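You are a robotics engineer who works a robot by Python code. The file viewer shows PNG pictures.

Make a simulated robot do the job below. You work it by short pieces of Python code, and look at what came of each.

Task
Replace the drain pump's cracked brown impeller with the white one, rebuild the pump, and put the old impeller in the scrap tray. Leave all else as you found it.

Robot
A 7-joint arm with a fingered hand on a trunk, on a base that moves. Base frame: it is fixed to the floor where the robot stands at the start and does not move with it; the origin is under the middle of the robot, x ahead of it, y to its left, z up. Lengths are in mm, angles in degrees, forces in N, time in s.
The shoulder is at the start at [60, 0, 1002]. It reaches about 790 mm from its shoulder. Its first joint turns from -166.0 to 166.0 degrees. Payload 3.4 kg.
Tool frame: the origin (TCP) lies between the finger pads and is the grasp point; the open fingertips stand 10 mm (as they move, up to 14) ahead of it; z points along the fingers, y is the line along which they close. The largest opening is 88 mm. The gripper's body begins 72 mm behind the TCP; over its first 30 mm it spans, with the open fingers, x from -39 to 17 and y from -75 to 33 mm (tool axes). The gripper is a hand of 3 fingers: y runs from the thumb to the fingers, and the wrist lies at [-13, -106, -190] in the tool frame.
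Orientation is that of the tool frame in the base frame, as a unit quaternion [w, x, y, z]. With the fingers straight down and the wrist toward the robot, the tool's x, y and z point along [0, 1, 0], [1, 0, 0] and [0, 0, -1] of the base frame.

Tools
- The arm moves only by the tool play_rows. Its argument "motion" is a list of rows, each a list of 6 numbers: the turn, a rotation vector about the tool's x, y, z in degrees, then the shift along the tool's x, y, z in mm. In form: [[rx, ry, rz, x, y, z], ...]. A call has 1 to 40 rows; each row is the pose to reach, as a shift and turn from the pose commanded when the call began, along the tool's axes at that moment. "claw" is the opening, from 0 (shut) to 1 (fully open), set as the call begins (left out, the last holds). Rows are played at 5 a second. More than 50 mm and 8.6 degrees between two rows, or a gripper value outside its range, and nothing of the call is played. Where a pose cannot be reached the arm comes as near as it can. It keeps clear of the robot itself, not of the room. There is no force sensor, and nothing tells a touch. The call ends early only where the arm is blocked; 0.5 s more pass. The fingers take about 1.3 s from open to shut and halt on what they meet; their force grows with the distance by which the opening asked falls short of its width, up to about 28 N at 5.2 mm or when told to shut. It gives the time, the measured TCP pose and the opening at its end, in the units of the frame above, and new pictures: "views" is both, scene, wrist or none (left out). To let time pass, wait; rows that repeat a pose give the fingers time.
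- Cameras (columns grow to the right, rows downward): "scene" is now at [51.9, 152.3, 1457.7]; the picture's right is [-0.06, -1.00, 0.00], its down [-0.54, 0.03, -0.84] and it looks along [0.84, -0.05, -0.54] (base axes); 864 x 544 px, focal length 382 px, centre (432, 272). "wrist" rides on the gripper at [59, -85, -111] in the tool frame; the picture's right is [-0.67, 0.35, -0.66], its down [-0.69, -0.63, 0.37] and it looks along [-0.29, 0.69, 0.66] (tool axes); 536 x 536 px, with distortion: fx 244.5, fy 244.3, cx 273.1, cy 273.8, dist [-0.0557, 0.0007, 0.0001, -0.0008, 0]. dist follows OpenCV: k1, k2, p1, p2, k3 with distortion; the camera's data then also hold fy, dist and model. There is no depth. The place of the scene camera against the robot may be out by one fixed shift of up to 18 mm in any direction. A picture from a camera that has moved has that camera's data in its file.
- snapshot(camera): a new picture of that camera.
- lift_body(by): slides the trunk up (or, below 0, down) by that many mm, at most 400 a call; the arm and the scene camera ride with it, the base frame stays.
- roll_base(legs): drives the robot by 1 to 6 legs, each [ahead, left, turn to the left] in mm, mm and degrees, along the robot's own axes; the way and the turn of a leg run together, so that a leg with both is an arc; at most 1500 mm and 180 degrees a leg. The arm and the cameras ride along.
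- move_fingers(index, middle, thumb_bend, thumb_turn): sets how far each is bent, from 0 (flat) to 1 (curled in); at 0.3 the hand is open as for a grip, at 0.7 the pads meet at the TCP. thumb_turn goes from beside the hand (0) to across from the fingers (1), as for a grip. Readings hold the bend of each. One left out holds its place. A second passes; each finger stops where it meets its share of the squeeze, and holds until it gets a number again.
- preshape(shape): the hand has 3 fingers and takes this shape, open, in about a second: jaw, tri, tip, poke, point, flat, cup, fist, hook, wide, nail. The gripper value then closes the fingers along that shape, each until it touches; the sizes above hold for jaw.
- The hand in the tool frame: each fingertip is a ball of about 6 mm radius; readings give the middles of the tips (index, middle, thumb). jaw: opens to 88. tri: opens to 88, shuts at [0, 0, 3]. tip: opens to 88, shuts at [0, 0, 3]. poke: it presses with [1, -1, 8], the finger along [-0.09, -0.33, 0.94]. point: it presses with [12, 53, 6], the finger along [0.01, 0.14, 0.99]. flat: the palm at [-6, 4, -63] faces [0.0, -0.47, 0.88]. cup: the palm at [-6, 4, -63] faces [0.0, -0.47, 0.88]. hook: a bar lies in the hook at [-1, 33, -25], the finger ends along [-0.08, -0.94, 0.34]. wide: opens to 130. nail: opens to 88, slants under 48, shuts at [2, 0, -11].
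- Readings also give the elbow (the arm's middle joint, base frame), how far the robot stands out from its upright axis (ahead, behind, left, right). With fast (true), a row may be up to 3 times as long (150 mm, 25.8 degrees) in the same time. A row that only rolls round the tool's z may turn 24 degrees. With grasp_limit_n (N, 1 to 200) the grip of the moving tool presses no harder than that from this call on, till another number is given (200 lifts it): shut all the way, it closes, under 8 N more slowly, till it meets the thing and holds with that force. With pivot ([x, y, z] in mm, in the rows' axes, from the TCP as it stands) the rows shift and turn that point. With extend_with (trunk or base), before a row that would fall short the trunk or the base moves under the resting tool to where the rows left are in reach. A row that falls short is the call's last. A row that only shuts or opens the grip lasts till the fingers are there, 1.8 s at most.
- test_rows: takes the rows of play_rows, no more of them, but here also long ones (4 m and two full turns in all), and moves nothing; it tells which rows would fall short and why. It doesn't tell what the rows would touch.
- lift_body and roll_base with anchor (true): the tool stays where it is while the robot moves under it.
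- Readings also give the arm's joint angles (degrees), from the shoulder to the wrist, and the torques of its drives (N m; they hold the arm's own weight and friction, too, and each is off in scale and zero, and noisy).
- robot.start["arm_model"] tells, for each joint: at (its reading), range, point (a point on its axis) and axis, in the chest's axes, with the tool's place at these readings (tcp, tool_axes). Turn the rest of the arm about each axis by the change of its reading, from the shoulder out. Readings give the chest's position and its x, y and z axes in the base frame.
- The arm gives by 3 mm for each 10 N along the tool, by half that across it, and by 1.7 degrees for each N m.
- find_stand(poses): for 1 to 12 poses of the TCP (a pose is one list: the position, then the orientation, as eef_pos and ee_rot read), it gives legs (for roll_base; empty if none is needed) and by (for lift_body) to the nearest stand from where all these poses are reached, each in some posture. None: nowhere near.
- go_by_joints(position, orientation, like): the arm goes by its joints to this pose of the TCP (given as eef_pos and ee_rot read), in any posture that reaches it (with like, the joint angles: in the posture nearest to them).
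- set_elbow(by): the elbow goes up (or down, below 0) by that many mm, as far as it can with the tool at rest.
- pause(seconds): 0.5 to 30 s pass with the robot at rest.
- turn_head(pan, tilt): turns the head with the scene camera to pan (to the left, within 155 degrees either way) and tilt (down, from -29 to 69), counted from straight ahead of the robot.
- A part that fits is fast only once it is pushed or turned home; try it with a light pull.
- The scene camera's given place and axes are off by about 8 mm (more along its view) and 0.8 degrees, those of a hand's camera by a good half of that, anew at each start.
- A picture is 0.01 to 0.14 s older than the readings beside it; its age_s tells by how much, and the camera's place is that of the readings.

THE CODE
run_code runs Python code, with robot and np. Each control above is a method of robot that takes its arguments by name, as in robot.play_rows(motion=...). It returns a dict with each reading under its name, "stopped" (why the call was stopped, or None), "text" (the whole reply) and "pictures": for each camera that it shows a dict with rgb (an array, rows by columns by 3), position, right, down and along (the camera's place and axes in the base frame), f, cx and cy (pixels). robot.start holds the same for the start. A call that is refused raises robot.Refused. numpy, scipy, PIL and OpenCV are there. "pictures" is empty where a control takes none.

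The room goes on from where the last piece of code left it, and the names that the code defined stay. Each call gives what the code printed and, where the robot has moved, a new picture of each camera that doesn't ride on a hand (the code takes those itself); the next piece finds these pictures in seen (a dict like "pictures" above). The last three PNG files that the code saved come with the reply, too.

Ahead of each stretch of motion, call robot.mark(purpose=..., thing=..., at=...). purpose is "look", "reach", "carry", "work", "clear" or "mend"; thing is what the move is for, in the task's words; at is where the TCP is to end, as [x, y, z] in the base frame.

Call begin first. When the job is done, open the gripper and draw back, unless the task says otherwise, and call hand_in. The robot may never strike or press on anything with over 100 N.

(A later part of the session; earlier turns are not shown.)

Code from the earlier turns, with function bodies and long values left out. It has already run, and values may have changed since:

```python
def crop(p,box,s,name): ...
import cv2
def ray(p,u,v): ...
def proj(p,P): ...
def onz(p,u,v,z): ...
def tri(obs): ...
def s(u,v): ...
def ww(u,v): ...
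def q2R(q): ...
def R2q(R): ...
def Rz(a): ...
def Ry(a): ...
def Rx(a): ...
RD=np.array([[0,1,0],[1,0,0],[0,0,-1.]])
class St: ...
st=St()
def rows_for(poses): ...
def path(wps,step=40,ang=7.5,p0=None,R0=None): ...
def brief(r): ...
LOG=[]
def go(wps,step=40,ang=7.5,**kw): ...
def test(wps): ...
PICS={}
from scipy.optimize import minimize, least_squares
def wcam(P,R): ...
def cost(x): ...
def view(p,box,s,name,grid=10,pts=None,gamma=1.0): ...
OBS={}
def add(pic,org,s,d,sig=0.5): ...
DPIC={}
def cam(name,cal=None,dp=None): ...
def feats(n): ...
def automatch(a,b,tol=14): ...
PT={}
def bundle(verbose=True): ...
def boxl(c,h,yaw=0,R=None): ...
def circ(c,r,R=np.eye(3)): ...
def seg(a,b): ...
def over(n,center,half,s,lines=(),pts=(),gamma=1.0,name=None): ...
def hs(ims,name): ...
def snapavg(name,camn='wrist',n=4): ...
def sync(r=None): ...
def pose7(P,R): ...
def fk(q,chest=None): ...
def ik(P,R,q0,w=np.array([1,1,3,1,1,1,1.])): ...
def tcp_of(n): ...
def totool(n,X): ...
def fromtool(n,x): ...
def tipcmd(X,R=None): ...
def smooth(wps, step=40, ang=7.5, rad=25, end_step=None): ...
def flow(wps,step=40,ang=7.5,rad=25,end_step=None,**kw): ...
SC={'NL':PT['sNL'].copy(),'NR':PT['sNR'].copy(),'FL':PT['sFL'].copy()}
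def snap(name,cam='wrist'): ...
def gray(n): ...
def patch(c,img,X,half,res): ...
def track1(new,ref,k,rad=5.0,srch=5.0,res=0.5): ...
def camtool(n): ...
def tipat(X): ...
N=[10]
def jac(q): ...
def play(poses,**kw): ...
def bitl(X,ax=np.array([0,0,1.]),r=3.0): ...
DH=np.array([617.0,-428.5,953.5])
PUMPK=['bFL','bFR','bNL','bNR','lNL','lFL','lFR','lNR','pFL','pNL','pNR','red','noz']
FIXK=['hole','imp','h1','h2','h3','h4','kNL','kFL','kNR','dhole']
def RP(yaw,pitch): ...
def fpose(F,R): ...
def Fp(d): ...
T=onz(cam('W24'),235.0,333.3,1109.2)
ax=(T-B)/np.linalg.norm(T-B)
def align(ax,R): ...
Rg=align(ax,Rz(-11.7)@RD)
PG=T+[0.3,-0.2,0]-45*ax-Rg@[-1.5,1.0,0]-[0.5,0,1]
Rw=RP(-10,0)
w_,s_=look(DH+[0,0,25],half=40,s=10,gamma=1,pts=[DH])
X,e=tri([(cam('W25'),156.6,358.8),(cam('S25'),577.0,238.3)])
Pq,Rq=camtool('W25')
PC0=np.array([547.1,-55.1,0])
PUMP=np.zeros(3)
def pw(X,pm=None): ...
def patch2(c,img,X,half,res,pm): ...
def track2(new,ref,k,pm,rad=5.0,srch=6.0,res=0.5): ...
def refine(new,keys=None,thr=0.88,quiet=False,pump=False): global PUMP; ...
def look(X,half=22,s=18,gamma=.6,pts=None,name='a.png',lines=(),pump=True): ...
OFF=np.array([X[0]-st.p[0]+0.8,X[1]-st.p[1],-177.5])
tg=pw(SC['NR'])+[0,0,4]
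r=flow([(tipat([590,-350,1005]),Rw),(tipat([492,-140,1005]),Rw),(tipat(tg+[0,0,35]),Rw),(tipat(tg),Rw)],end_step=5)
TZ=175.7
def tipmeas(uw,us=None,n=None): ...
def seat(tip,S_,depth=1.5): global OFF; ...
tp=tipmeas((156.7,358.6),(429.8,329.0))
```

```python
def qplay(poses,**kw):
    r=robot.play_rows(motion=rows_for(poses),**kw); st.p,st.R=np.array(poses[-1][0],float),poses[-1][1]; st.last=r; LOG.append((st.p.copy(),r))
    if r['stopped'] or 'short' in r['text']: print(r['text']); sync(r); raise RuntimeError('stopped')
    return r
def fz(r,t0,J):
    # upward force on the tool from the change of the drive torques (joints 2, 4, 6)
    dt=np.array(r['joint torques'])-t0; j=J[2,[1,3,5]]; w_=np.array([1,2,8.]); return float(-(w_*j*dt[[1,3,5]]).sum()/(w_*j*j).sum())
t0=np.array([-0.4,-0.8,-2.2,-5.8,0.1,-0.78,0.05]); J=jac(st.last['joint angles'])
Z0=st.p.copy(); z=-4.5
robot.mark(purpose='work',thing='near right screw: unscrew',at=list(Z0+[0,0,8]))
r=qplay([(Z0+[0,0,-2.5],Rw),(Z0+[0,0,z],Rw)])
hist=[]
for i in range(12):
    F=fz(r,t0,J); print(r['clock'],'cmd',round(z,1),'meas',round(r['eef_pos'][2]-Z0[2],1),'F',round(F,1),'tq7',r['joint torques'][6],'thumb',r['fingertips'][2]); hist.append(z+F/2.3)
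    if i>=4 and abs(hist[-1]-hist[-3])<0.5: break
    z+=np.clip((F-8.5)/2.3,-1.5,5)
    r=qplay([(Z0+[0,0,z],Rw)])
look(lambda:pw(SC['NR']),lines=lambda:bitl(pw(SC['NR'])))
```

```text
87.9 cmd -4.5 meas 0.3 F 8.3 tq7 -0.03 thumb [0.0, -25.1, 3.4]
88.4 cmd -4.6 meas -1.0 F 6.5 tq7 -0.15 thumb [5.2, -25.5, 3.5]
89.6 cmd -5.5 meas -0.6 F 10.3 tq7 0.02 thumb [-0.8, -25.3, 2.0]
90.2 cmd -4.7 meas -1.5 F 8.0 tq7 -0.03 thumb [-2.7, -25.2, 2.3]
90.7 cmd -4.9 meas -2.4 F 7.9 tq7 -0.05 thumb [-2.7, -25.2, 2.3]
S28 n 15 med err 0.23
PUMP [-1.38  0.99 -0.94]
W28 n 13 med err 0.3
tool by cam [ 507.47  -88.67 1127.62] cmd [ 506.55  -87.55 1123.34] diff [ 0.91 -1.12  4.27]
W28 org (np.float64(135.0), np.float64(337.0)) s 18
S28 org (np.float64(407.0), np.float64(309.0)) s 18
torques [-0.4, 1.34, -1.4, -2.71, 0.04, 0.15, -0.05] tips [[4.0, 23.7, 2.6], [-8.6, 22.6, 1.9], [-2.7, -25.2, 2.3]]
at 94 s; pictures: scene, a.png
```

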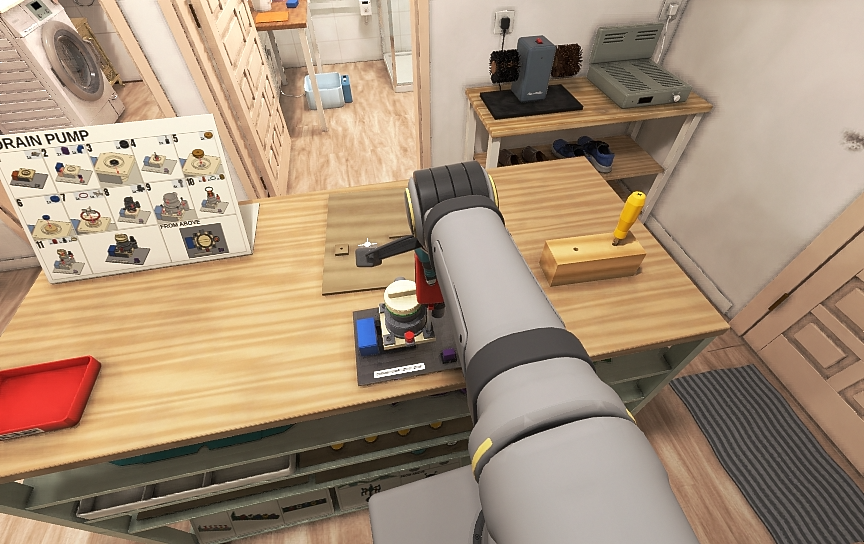

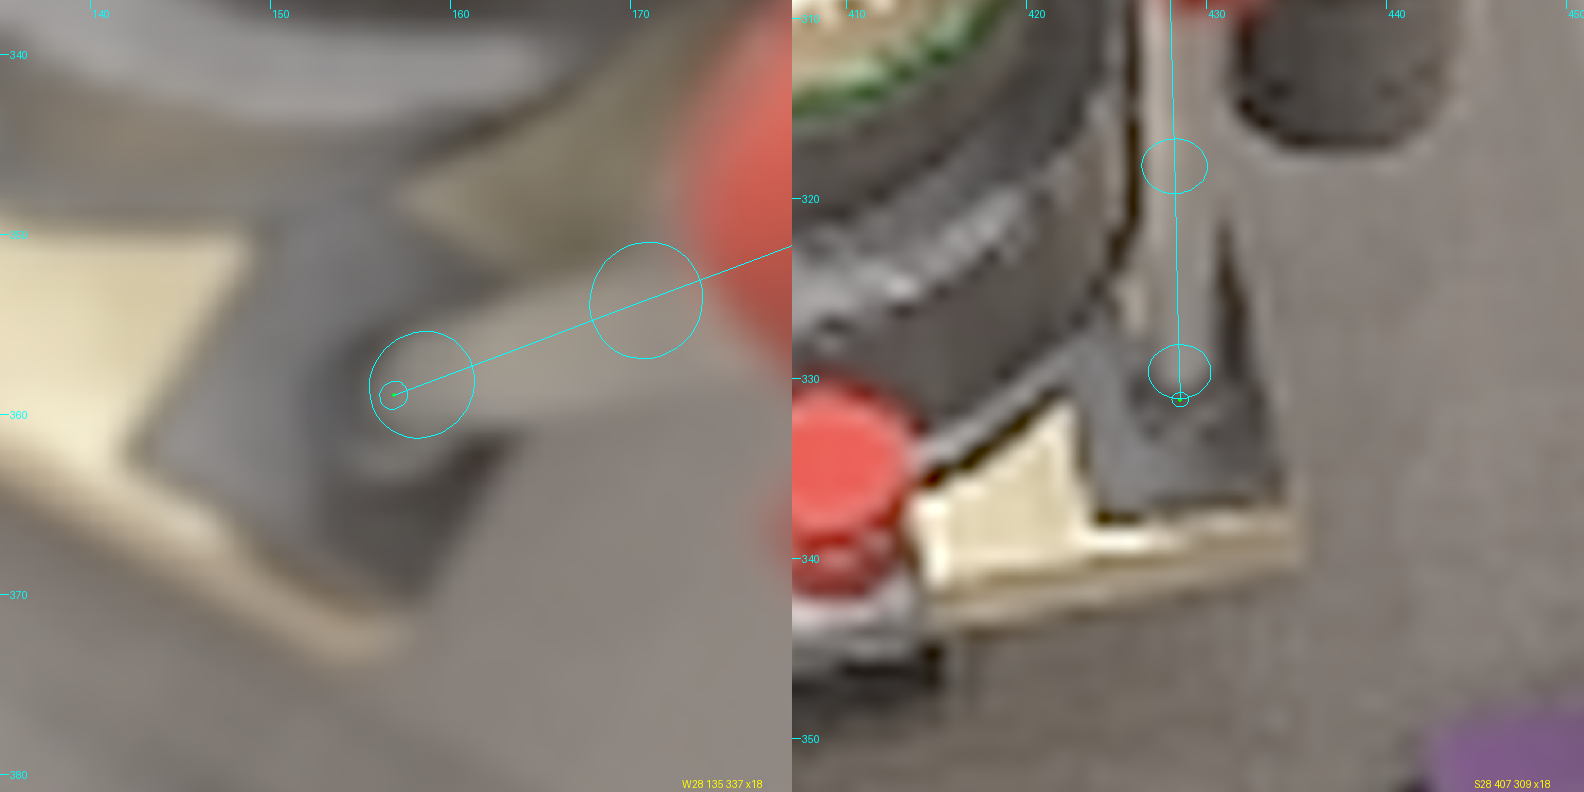

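```python
robot.mark(purpose='work',thing='near right screw: unscrew',at=list(Z0+[0,0,8]))
z=-9.5
r=qplay([(Z0+[0,0,-7.5],Rw),(Z0+[0,0,z],Rw)])
hist=[]
for i in range(14):
    F=fz(r,t0,J); print(r['clock'],'cmd',round(z,1),'meas',round(r['eef_pos'][2]-Z0[2],1),'F',round(F,1),'tq7',r['joint torques'][6],'thumb',r['fingertips'][2]); hist.append(z+F/2.3)
    if i>=3 and hist[-1]-hist[-3]<0.5: break
    z+=np.clip((F-18)/2.3,-1.5,5)
    r=qplay([(Z0+[0,0,z],Rw)])
z=hist[-1]-1
r=qplay([(Z0+[0,0,z],Rw)]); print(z,fz(r,t0,J))
look(lambda:pw(SC['NR']),lines=lambda:bitl(pw(SC['NR'])))
```

```text
95.0 cmd -9.5 meas -0.1 F 19.7 tq7 0.0 thumb [-0.3, -24.7, 1.7]
95.7 cmd -8.8 meas 0.3 F 22.3 tq7 -0.11 thumb [-0.3, -24.7, 1.7]
96.4 cmd -6.9 meas 1.0 F 19.3 tq7 0.01 thumb [-0.3, -24.7, 1.7]
96.9 cmd -6.3 meas 1.0 F 18.6 tq7 -0.06 thumb [-0.3, -24.7, 1.7]
97.6 cmd -6.1 meas 1.2 F 16.6 tq7 0.03 thumb [-0.3, -24.7, 1.7]
0.1591970945048331 6.479864652562908
S29 n 14 med err 0.16
PUMP [-1.26  1.18 -0.93]
W29 n 13 med err 0.32
tool by cam [ 507.36  -88.59 1130.63] cmd [ 506.55  -87.55 1128.39] diff [ 0.8  -1.04  2.24]
W29 org (np.float64(134.0), np.float64(337.0)) s 18
S29 org (np.float64(407.0), np.float64(309.0)) s 18
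torques [-0.43, 0.51, -1.47, -3.2, 0.06, 0.06, 0.03] tips [[3.6, 23.4, 3.6], [-8.6, 22.6, 1.9], [-0.3, -24.7, 1.7]]
at 102 s; pictures: scene, a.png
```

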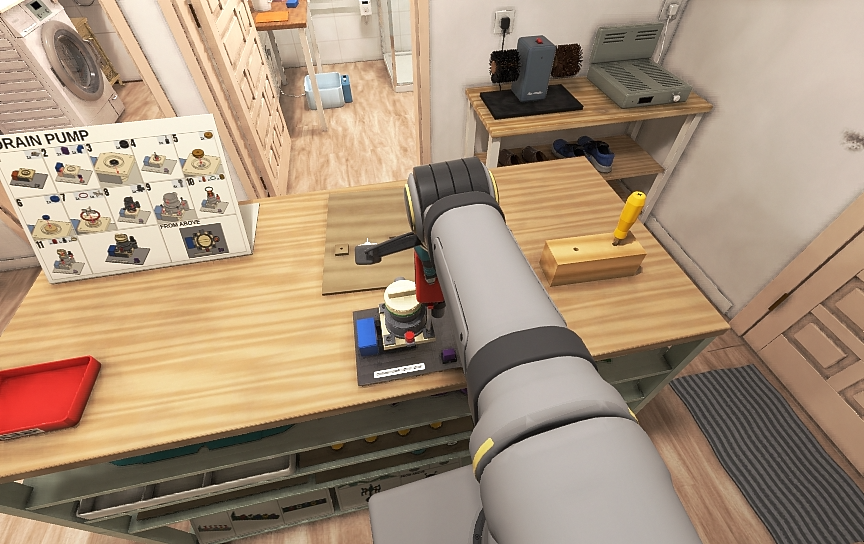

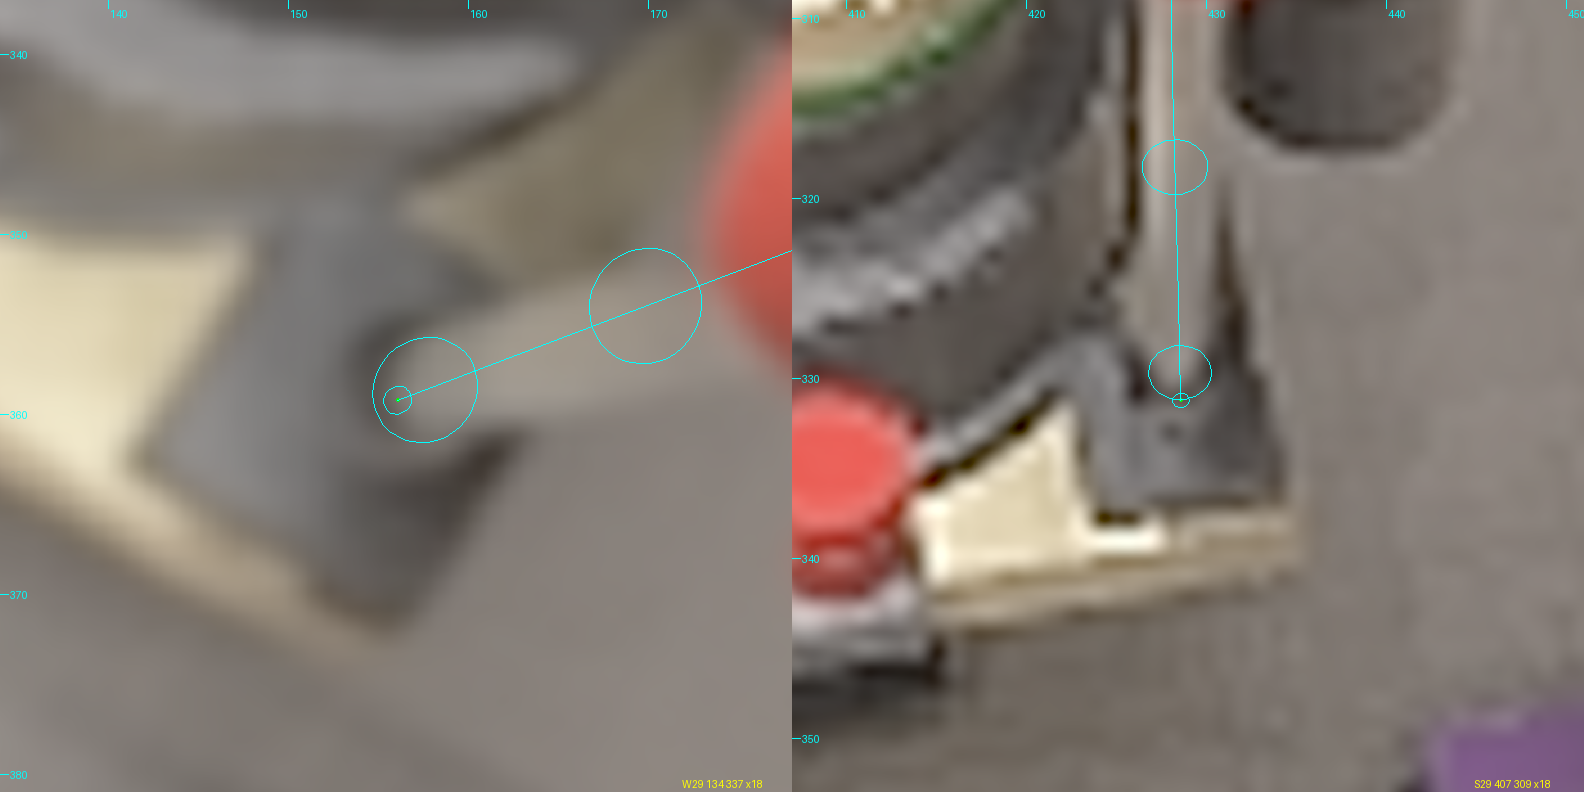

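```python
robot.mark(purpose='carry',thing='near right screw',at=list(Z0+[0,0,28]))
r=play([(Z0+[0,0,z_],Rw) for z_ in (3,6,10,15,21,28)])
look(lambda:pw(SC['NR'])+[0,0,10],lines=lambda:bitl(pw(SC['NR'])+[0,0,27]),pts=[pw(SC['NR'])])
```

```text
t 104.3 pos [507.4, -86.6, 1156.2] err [ 0.85  0.95 -0.03] rot err [-0.12 -0.4  -0.07] w 31.3 stopped None
   tq [0.2, -0.37, -2.32, -6.33, 0.04, -0.68, 0.07]
S30 n 14 med err 0.15
PUMP [-1.12  1.19 -0.98]
W30 n 13 med err 0.27
tool by cam [ 506.84  -88.37 1157.02] cmd [ 506.55  -87.55 1156.23] diff [ 0.28 -0.82  0.79]
W30 org (np.float64(130.0), np.float64(338.0)) s 18
S30 org (np.float64(407.0), np.float64(306.0)) s 18
torques [0.2, -0.37, -2.32, -6.33, 0.04, -0.68, 0.07] tips [[3.6, 23.4, 3.6], [-8.6, 22.6, 1.9], [-0.3, -24.7, 1.7]]
at 104 s; pictures: scene, a.png
```

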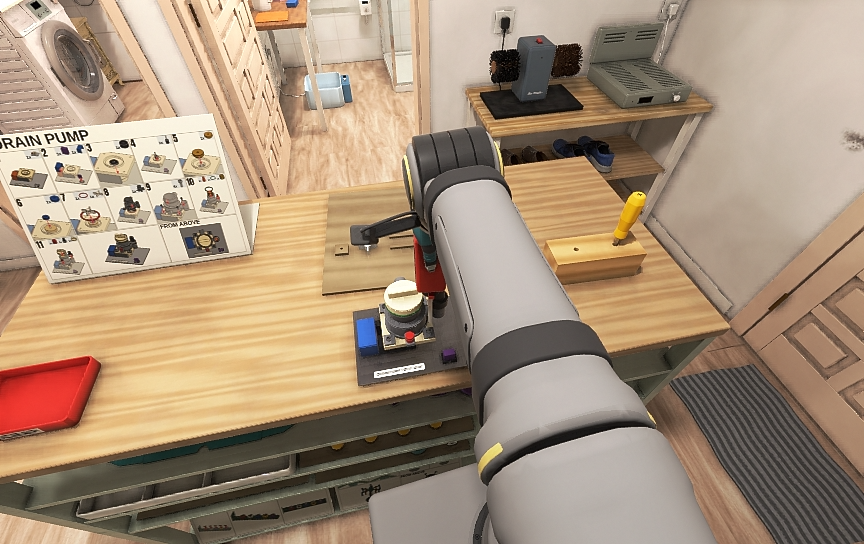

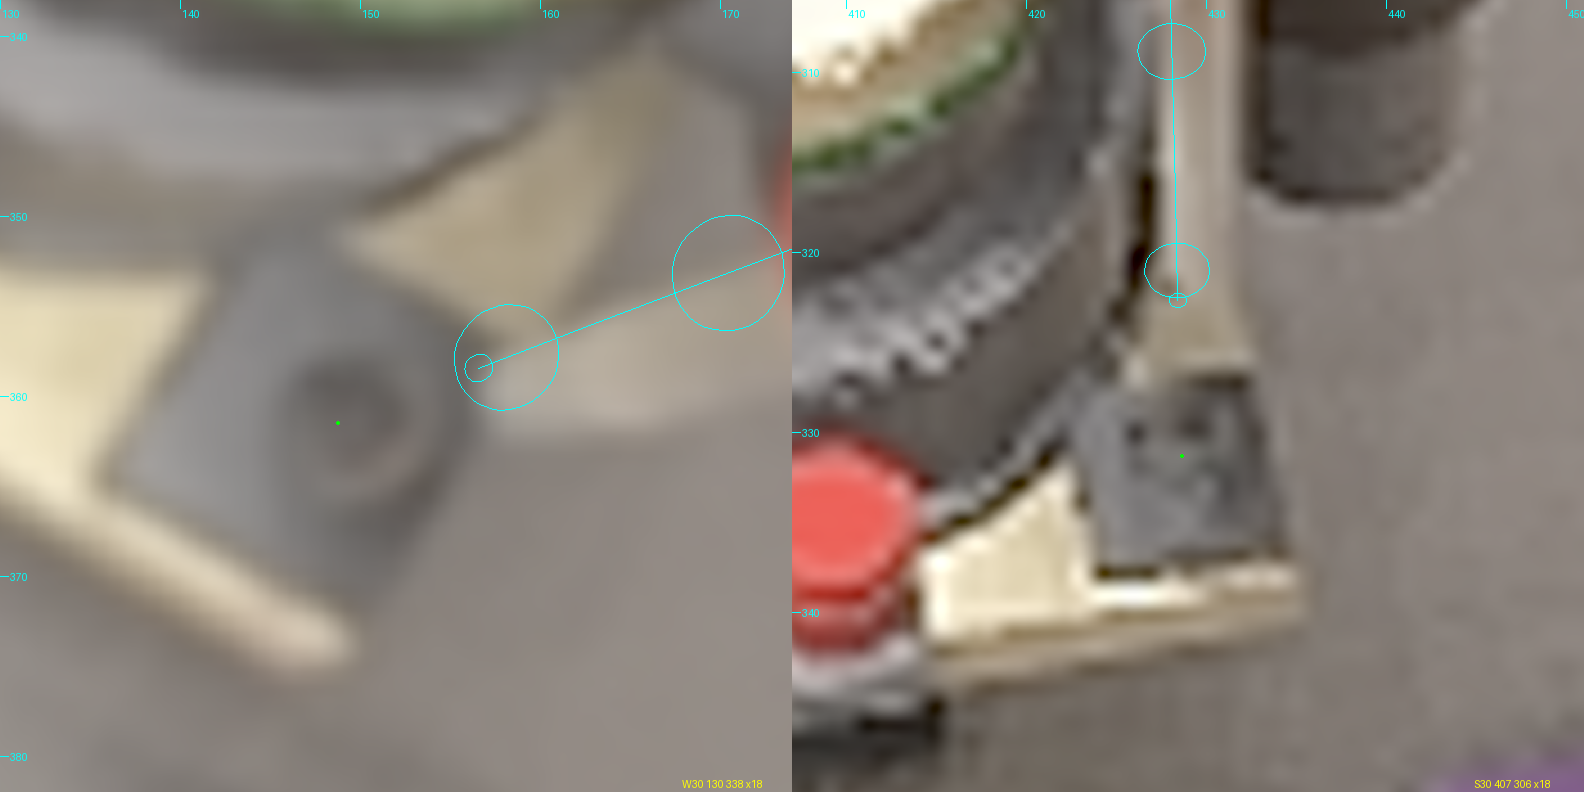

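```python
tp=tipmeas((157.3,359.8),(429.6,322.3)); OFF=tp-st.p; print(OFF)
tg=pw(SC['NL'])+[0,0,5]
robot.mark(purpose='carry',thing='powered screwdriver to the near left screw',at=list(tipat(tg)))
r=flow([(tipat([492,-52,997]),Rw),(tipat(tg+[0,0,25]),Rw),(tipat(tg),Rw)],step=25,rad=20,end_step=4)
look(lambda:pw(SC['NL']),lines=lambda:bitl(pw(SC['NL'])+[0,0,5]))
```

```text
tip [507.54 -87.4  980.92] [508.63 -88.13 980.92]
[   1.35   -0.09 -175.3 ]
t 106.1 pos [514.4, -15.8, 1134.8] err [1.89 0.42 0.34] rot err [-0.12 -0.4  -0.07] w 31.3 stopped None
   tq [-0.22, -0.25, -2.92, -5.6, -0.06, -0.76, 0.08]
S31 n 13 med err 0.17
PUMP [-1.71  1.   -1.05]
W31 n 14 med err 0.33
tool by cam [ 513.05  -16.96 1134.48] cmd [ 512.51  -16.22 1134.46] diff [ 0.54 -0.74  0.03]
W31 org (np.float64(134.0), np.float64(339.0)) s 18
S31 org (np.float64(366.0), np.float64(316.0)) s 18
torques [-0.22, -0.25, -2.92, -5.6, -0.06, -0.76, 0.08] tips [[3.6, 23.4, 3.6], [-8.6, 22.6, 1.9], [-0.3, -24.7, 1.7]]
at 106 s; pictures: scene, a.png
```

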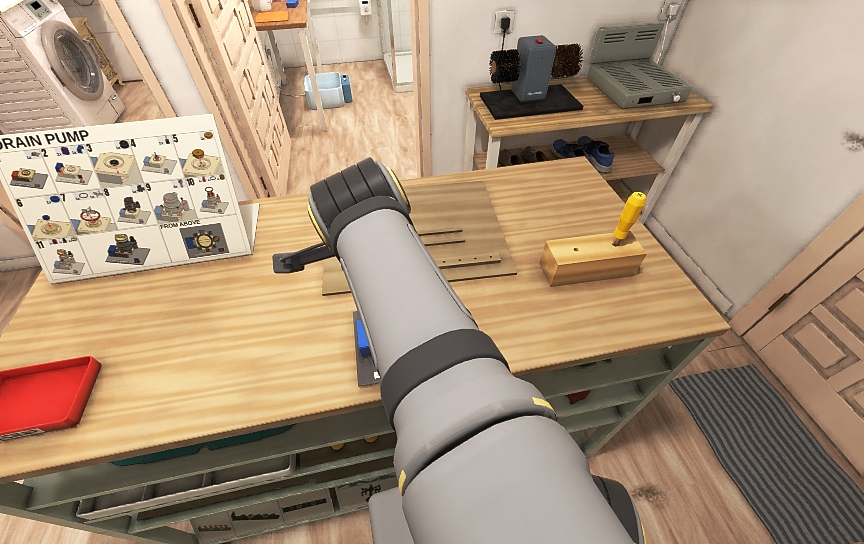

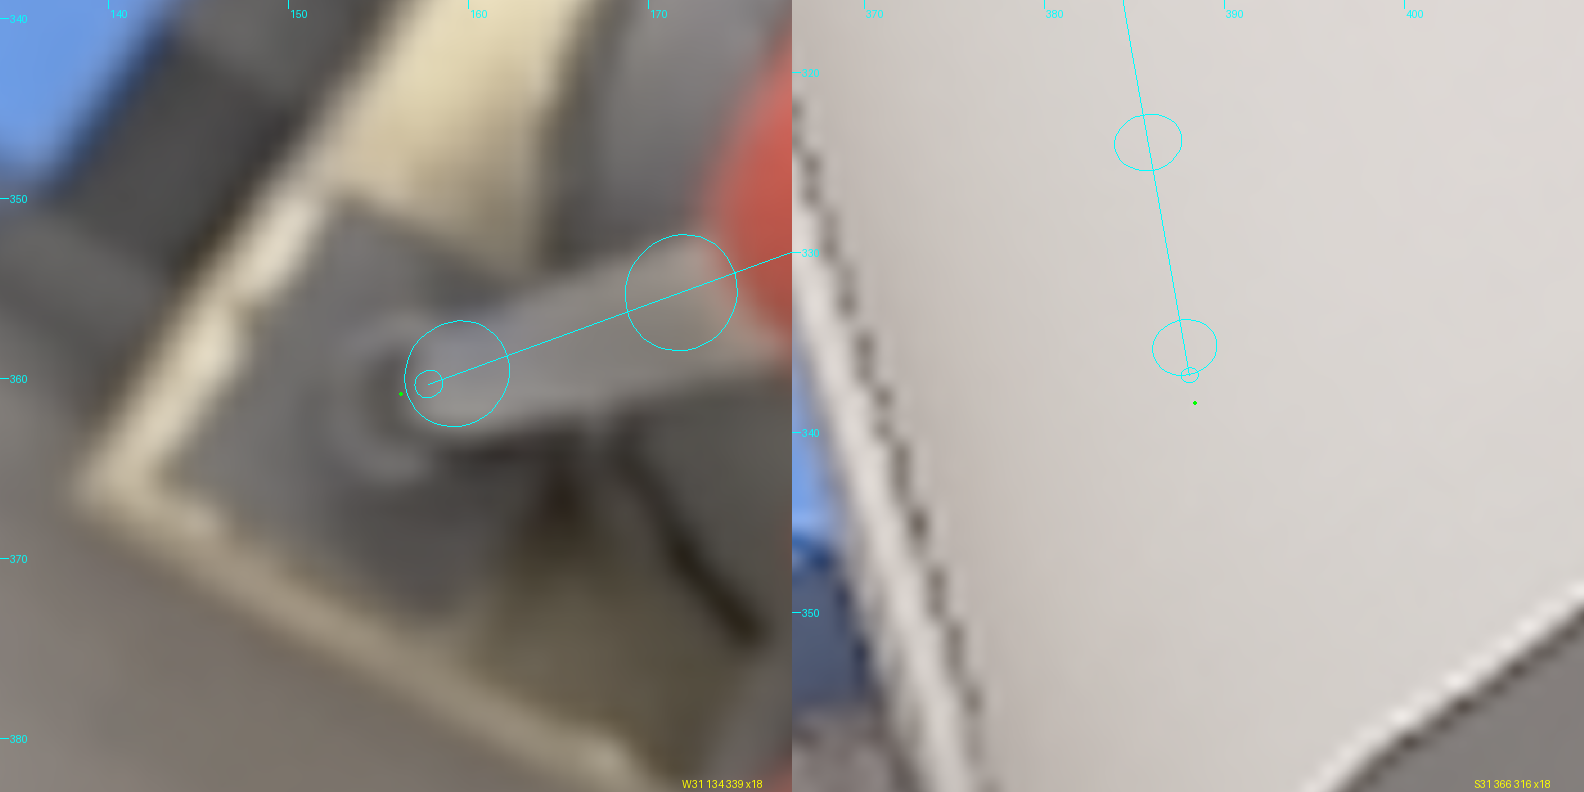

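```python
tp=tipmeas((157.4,360.2))
S_=onz(cam('W31'),156.2,361.0,SC['NL'][2]); print(S_,pw(SC['NL']))
robot.mark(purpose='work',thing='near left screw',at=list(st.p+S_-tp))
tfree=np.array(st.last['joint torques'])
seat(tp,S_)
look(lambda:pw(SC['NL']),lines=lambda:bitl(pw(SC['NL'])),pump=False)
```

```text
tip [513.34 -16.09 958.77]
[513.18 -16.44 954.16] [513.31 -16.46 954.16]
corr [-0.16 -0.36] h 4.616267087166534
t 107.4 pos [514.1, -17.1, 1129.2] err [ 1.75 -0.52  0.86] rot err [-0.12 -0.4  -0.07] w 31.3 stopped None
   tq [-0.17, -0.11, -2.39, -5.72, -0.08, -0.72, 0.12]
S32 n 13 med err 0.15
W32 n 15 med err 0.26
tool by cam [ 513.37  -18.16 1129.52] cmd [ 512.35  -16.58 1128.34] diff [ 1.02 -1.58  1.18]
W32 org (np.float64(135.0), np.float64(338.0)) s 18
S32 org (np.float64(366.0), np.float64(316.0)) s 18
torques [-0.17, -0.11, -2.39, -5.72, -0.08, -0.72, 0.12] tips [[3.6, 23.4, 3.6], [-8.6, 22.6, 1.9], [-0.3, -24.7, 1.7]]
at 107 s; pictures: scene, a.png
```

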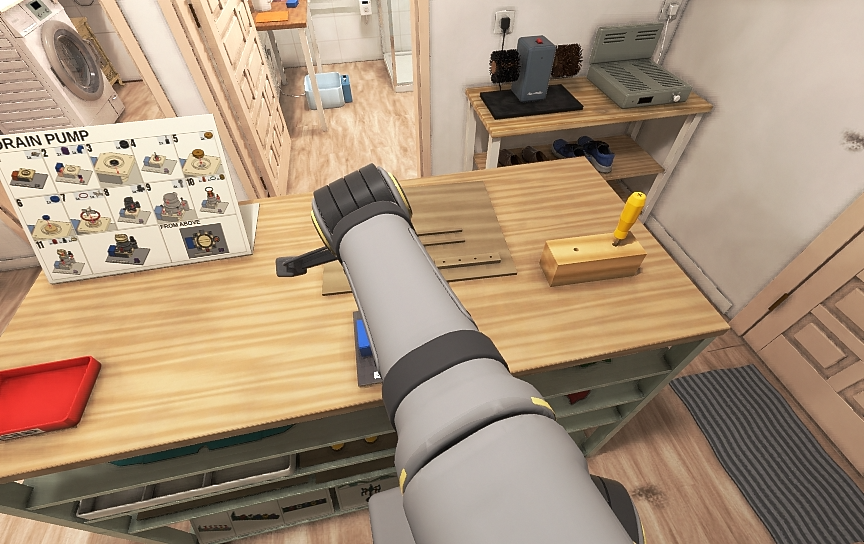

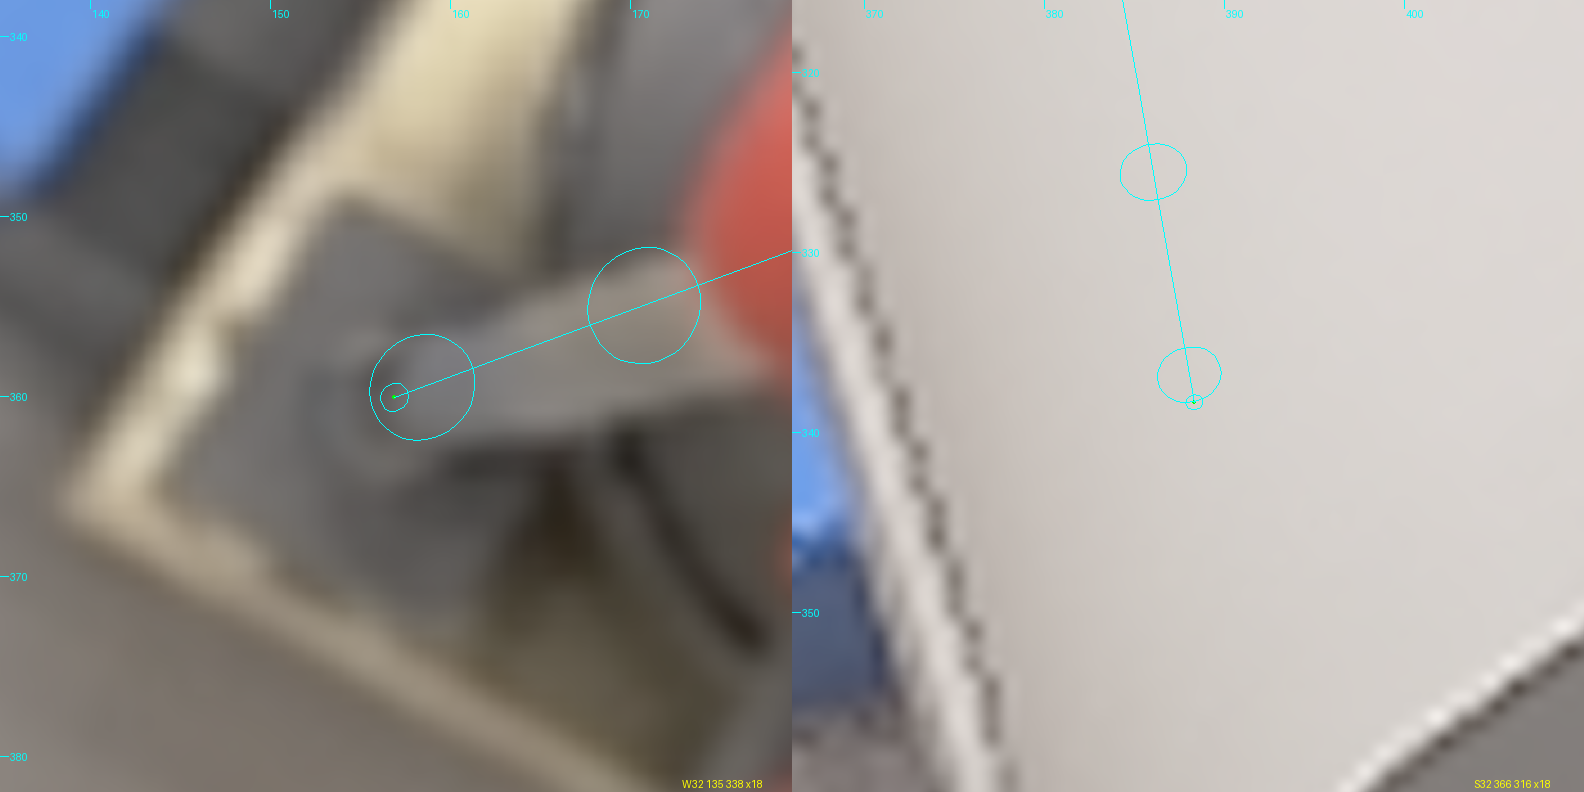

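```python
def unscrew(name,lift=12):
    t0=np.array(st.last['joint torques']); J=jac(st.last['joint angles']); Z0=st.p.copy(); R=st.R
    robot.mark(purpose='work',thing=name+': unscrew',at=list(Z0+[0,0,2]))
    z=-9.0; r=qplay([(Z0+[0,0,a],R) for a in (-3,-7,z)]); hist=[]; T0=r['clock']
    for i in range(14):
        F=fz(r,t0,J); hist.append(z+F/2.3)
        print(r['clock'],'cmd',round(z,1),'meas',round(r['eef_pos'][2]-Z0[2],1),'F',round(F,1),'free z',round(hist[-1],1),'tq7',r['joint torques'][6],'thumb',r['fingertips'][2])
        if r['clock']-T0>2.6 and hist[-1]-hist[-3]<0.5: break
        z+=np.clip((F-18)/2.3,-1.0,5)
        r=qplay([(Z0+[0,0,z],R)]*2)
    robot.mark(purpose='clear',thing=name,at=list(Z0+[0,0,lift]))
    play([(Z0+[0,0,a],R) for a in (-1,4,lift)])
unscrew('near left screw',20)
look(lambda:pw(SC['NL']),lines=lambda:circ(pw(SC['NL'])+[0,0,3],3.8),pump=False)
```

```text
108.2 cmd -9.0 meas -2.4 F 13.8 free z -3.0 tq7 -0.01 thumb [-0.3, -24.7, 1.7]
108.9 cmd -10.0 meas -2.5 F 17.2 free z -2.5 tq7 0.01 thumb [-0.3, -24.7, 1.7]
109.6 cmd -10.3 meas -1.5 F 20.6 free z -1.4 tq7 -0.09 thumb [-0.3, -24.7, 1.7]
110.3 cmd -9.2 meas 0.9 F 21.7 free z 0.3 tq7 -0.13 thumb [-0.3, -24.7, 1.7]
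111.1 cmd -7.6 meas 1.4 F 20.1 free z 1.2 tq7 -0.07 thumb [-0.3, -24.7, 1.7]
111.9 cmd -6.6 meas 1.3 F 17.6 free z 1.0 tq7 0.0 thumb [-0.3, -24.7, 1.7]
112.6 cmd -6.8 meas 1.3 F 18.2 free z 1.1 tq7 -0.02 thumb [-0.3, -24.7, 1.7]
t 114.2 pos [512.7, -18.1, 1149.6] err [ 0.35 -1.52  1.26] rot err [-0.03 -0.32 -0.07] w 31.3 stopped None
   tq [-0.27, -0.29, -2.79, -6.22, -0.11, -0.61, 0.06]
S33 n 11 med err 0.16
W33 n 15 med err 0.21
tool by cam [ 512.73  -17.91 1148.11] cmd [ 512.35  -16.58 1148.34] diff [ 0.38 -1.33 -0.24]
W33 org (np.float64(130.0), np.float64(340.0)) s 18
S33 org (np.float64(366.0), np.float64(316.0)) s 18
torques [-0.27, -0.29, -2.79, -6.22, -0.11, -0.61, 0.06] tips [[4.3, 23.3, 2.6], [-8.6, 22.6, 1.9], [-0.3, -24.7, 1.7]]
at 114 s; pictures: scene, a.png
```

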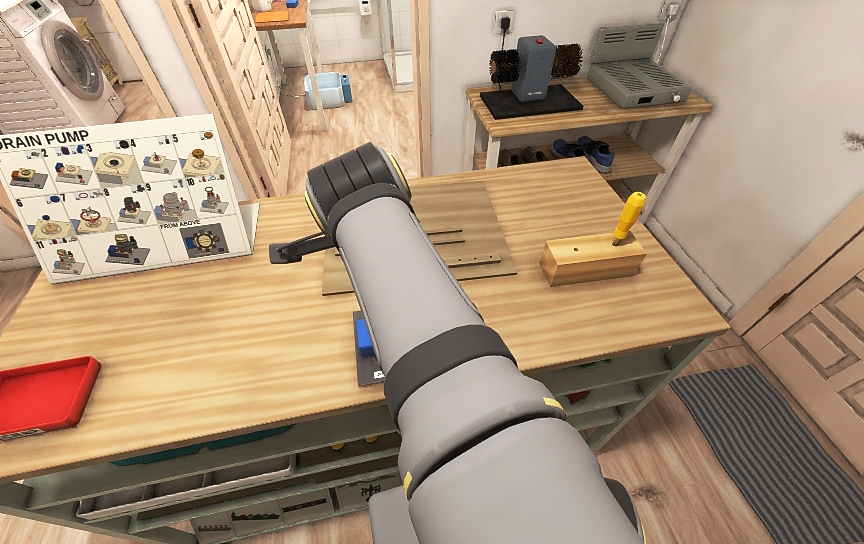

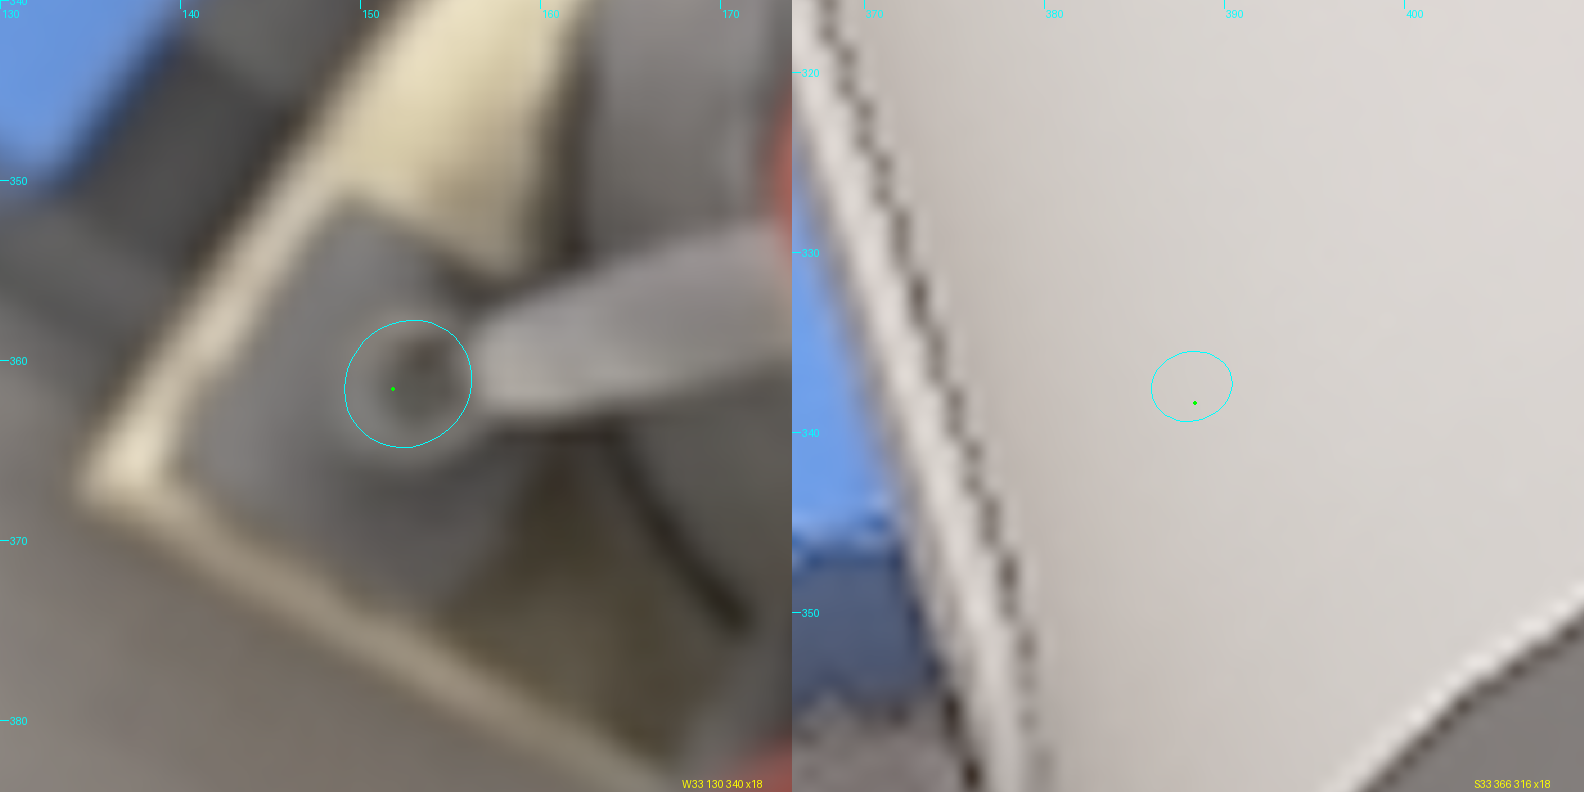

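```python
OFF=np.array([0.9,-0.2,-175.7])
tg=pw(SC['FL'])+[0,0,5]
robot.mark(purpose='carry',thing='powered screwdriver to the far left screw',at=list(tipat(tg)))
r=flow([(tipat([549,5,982]),Rw),(tipat(tg+[0,0,18]),Rw),(tipat(tg),Rw)],step=25,rad=20,end_step=4)
look(lambda:pw(SC['FL']),lines=lambda:bitl(pw(SC['FL'])+[0,0,5]),pump=False)
```

```text
t 116.1 pos [583.5, -21.7, 1132.8] err [ 1.45  0.08 -1.33] rot err [-0.03 -0.32 -0.07] w 31.3 stopped None
   tq [0.4, -1.32, -1.41, -6.38, -0.25, -0.56, 0.17]
S34 n 12 med err 0.26
W34 n 14 med err 0.36
tool by cam [ 582.06  -22.92 1134.12] cmd [ 582.05  -21.78 1134.13] diff [ 0.01 -1.14 -0.01]
W34 org (np.float64(134.0), np.float64(338.0)) s 18
S34 org (np.float64(362.0), np.float64(284.0)) s 18
torques [0.4, -1.32, -1.41, -6.38, -0.25, -0.56, 0.17] tips [[4.3, 23.3, 2.6], [-8.6, 22.6, 1.9], [-0.3, -24.7, 1.7]]
at 116 s; pictures: scene, a.png
```

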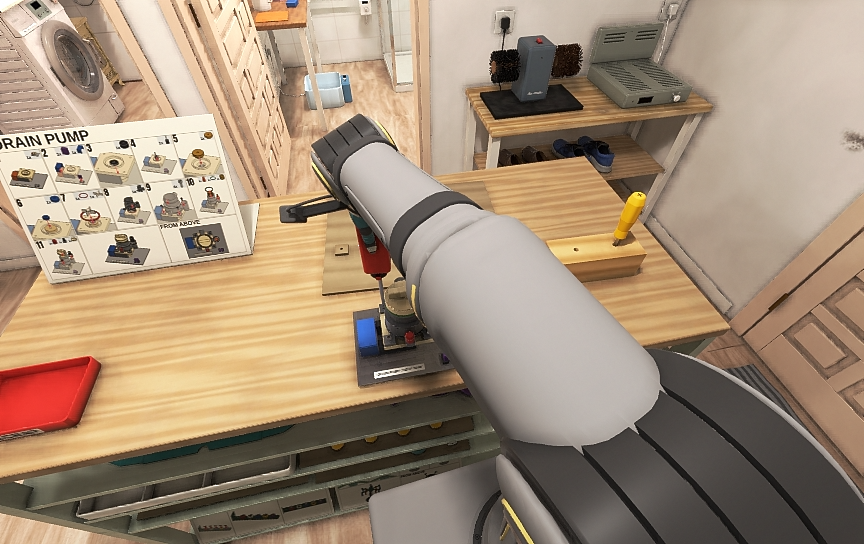

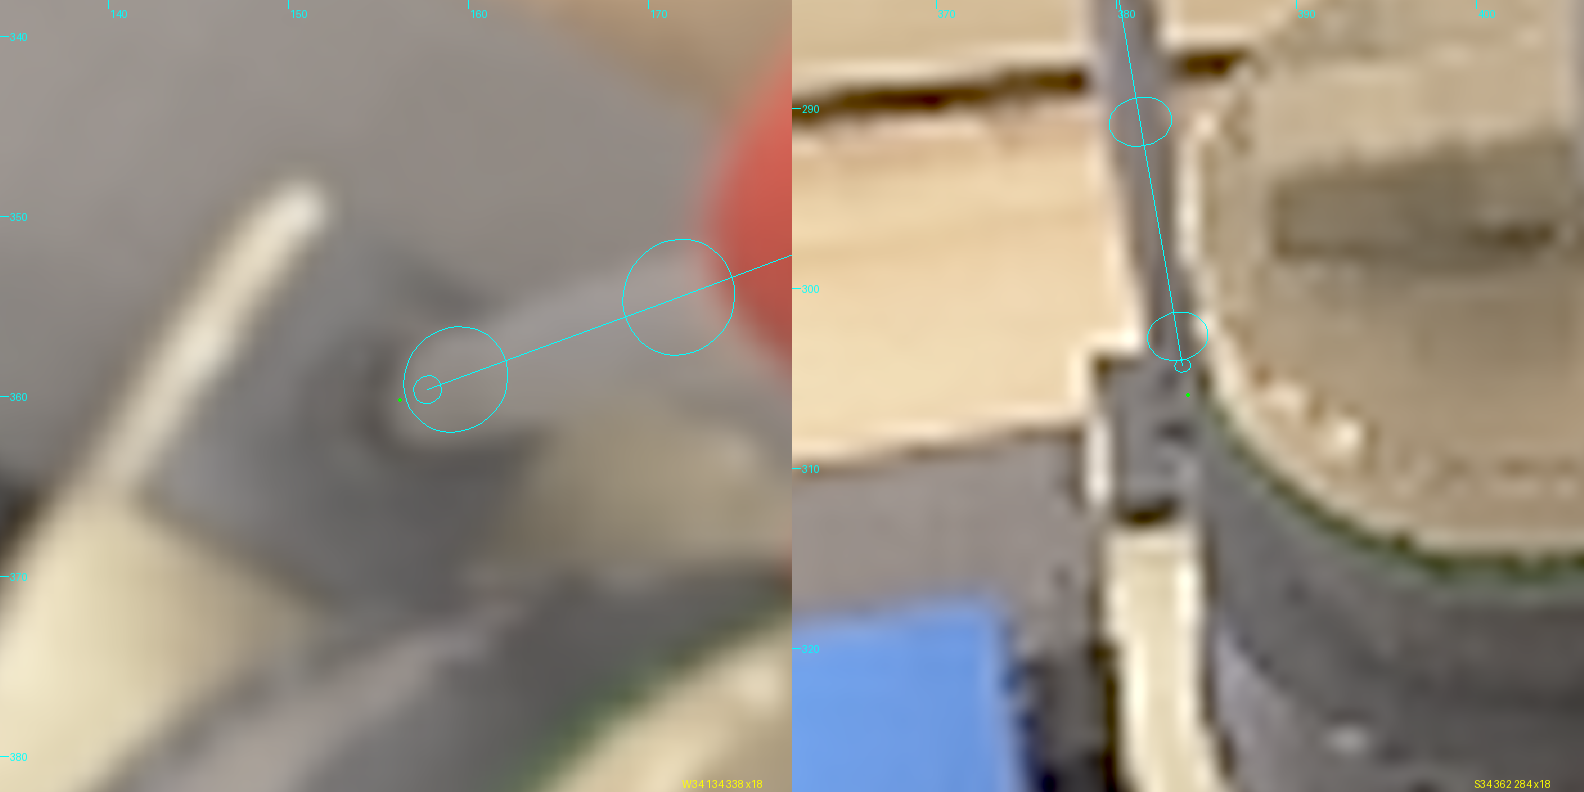

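```python
tp=tipmeas((157.1,360.2))
S_=pw(SC['FL'])
robot.mark(purpose='work',thing='far left screw',at=list(st.p+S_-tp))
seat(tp,S_)
look(lambda:pw(SC['FL']),lines=lambda:bitl(pw(SC['FL'])),pump=False)
```

```text
tip [582.17 -21.63 958.43]
corr [ 0.78 -0.35] h 4.994796784004734
t 117.5 pos [584.6, -21.9, 1127.4] err [ 1.77  0.22 -0.24] rot err [-0.03 -0.32 -0.07] w 31.3 stopped None
   tq [-0.4, -2.14, -1.47, -5.73, -0.1, -0.68, 0.15]
S35 n 12 med err 0.25
W35 n 14 med err 0.34
tool by cam [ 583.14  -23.32 1127.55] cmd [ 582.83  -22.12 1127.64] diff [ 0.3  -1.19 -0.09]
W35 org (np.float64(135.0), np.float64(338.0)) s 18
S35 org (np.float64(362.0), np.float64(284.0)) s 18
torques [-0.4, -2.14, -1.47, -5.73, -0.1, -0.68, 0.15] tips [[4.3, 23.3, 2.6], [-8.6, 22.6, 1.9], [-0.3, -24.7, 1.7]]
at 118 s; pictures: scene, a.png
```

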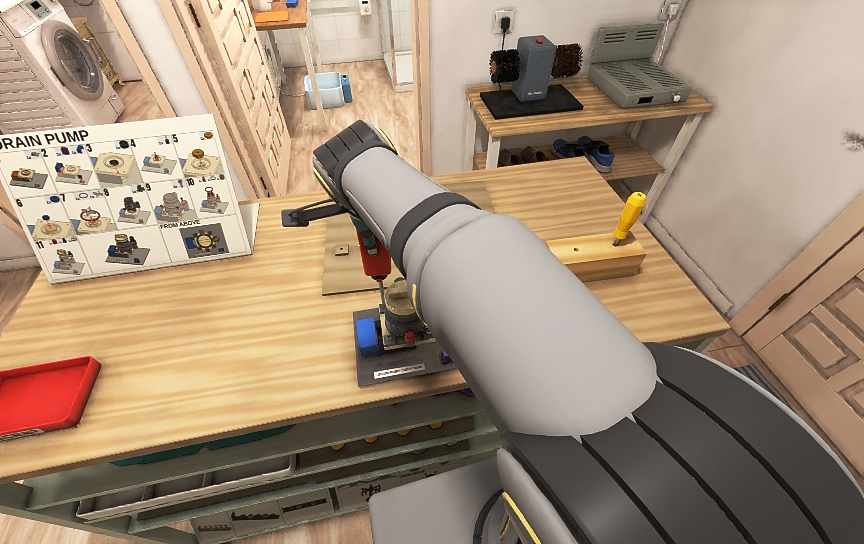

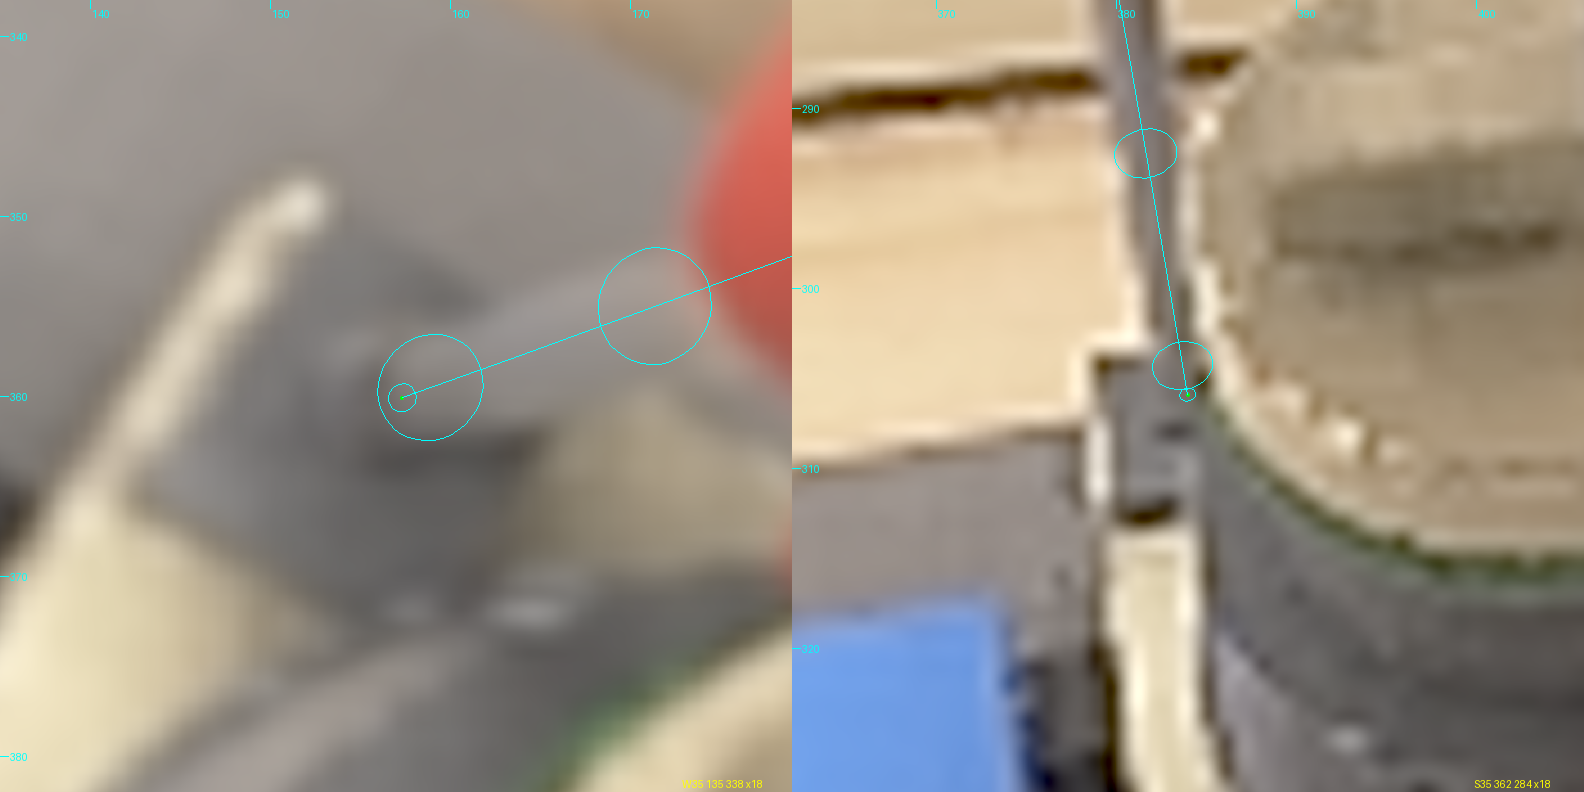

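```python
unscrew('far left screw',18)
look(lambda:pw(SC['FL']),lines=lambda:circ(pw(SC['FL'])+[0,0,3.5],3.8),pump=False,name='b.png')
print('inlet',tri([(cam('W4'),465/3.5+6,130+885/3.5),(cam('W1'),55+850/5,160+635/5),(cam('S6'),336+570/9,251+240/9)]))
Rf=RP(35,0); OFF=np.array([-0.2,0,-175.7])
tg=pw(SC['FR'])+[0,0,5]
robot.mark(purpose='carry',thing='powered screwdriver to the far right screw',at=list(tipat(tg)))
r=flow([(tipat([590,-22,1028]),RP(0,0)),(tipat([598,-58,1035]),RP(14,0)),(tipat(tg+[4,0,68]),RP(28,0)),(tipat(tg+[0,0,25]),Rf),(tipat(tg),Rf)],step=25,rad=18,end_step=4)
look(lambda:pw(SC['FR']),lines=lambda:bitl(pw(SC['FR'])+[0,0,5]),pump=False)
```

```text
118.5 cmd -9.0 meas -2.0 F 14.0 free z -2.9 tq7 0.01 thumb [-0.3, -24.7, 1.7]
119.8 cmd -10.0 meas -0.5 F 21.5 free z -0.6 tq7 -0.08 thumb [-0.3, -24.7, 1.7]
120.5 cmd -8.5 meas 1.1 F 22.2 free z 1.2 tq7 -0.11 thumb [-1.0, -25.8, 1.9]
121.2 cmd -6.6 meas 1.3 F 18.5 free z 1.4 tq7 -0.06 thumb [-1.0, -25.8, 1.9]
121.9 cmd -6.4 meas 1.9 F 18.1 free z 1.4 tq7 -0.03 thumb [-1.0, -25.8, 1.9]
t 123.6 pos [584.1, -21.5, 1146.1] err [1.27 0.62 0.46] rot err [-0.12 -0.4  -0.14] w 31.5 stopped None
   tq [0.02, -1.12, -1.95, -6.49, -0.15, -0.59, 0.09]
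S36 n 11 med err 0.22
W36 n 13 med err 0.23
tool by cam [ 583.58  -23.24 1145.4 ] cmd [ 582.83  -22.12 1145.64] diff [ 0.74 -1.11 -0.24]
W36 org (np.float64(130.0), np.float64(341.0)) s 18
S36 org (np.float64(362.0), np.float64(284.0)) s 18
torques [0.02, -1.12, -1.95, -6.49, -0.15, -0.59, 0.09] tips [[3.3, 23.0, 2.1], [-8.6, 22.6, 1.9], [-1.0, -25.2, 2.0]]
inlet (array([607.83, -57.7 , 991.76]), [0.7, 0.9, 1.7])
t 126.3 pos [580.0, -93.0, 1132.7] err [ 2.31 -1.27 -1.11] rot err [-0.36 -0.2  -0.03] w 31.5 stopped None
   tq [-0.12, -4.94, -0.35, -5.88, 0.64, -0.38, 0.14]
S37 n 17 med err 0.2
W37 n 12 med err 0.37
tool by cam [ 578.53  -89.76 1134.35] cmd [ 577.69  -91.73 1133.81] diff [0.85 1.97 0.53]
W37 org (np.float64(134.0), np.float64(340.0)) s 18
S37 org (np.float64(400.0), np.float64(278.0)) s 18
torques [-0.12, -4.94, -0.35, -5.88, 0.64, -0.38, 0.14] tips [[3.3, 23.0, 2.1], [-8.6, 22.6, 1.9], [-1.0, -25.2, 2.0]]
at 126 s; pictures: scene, b.png, a.png
```

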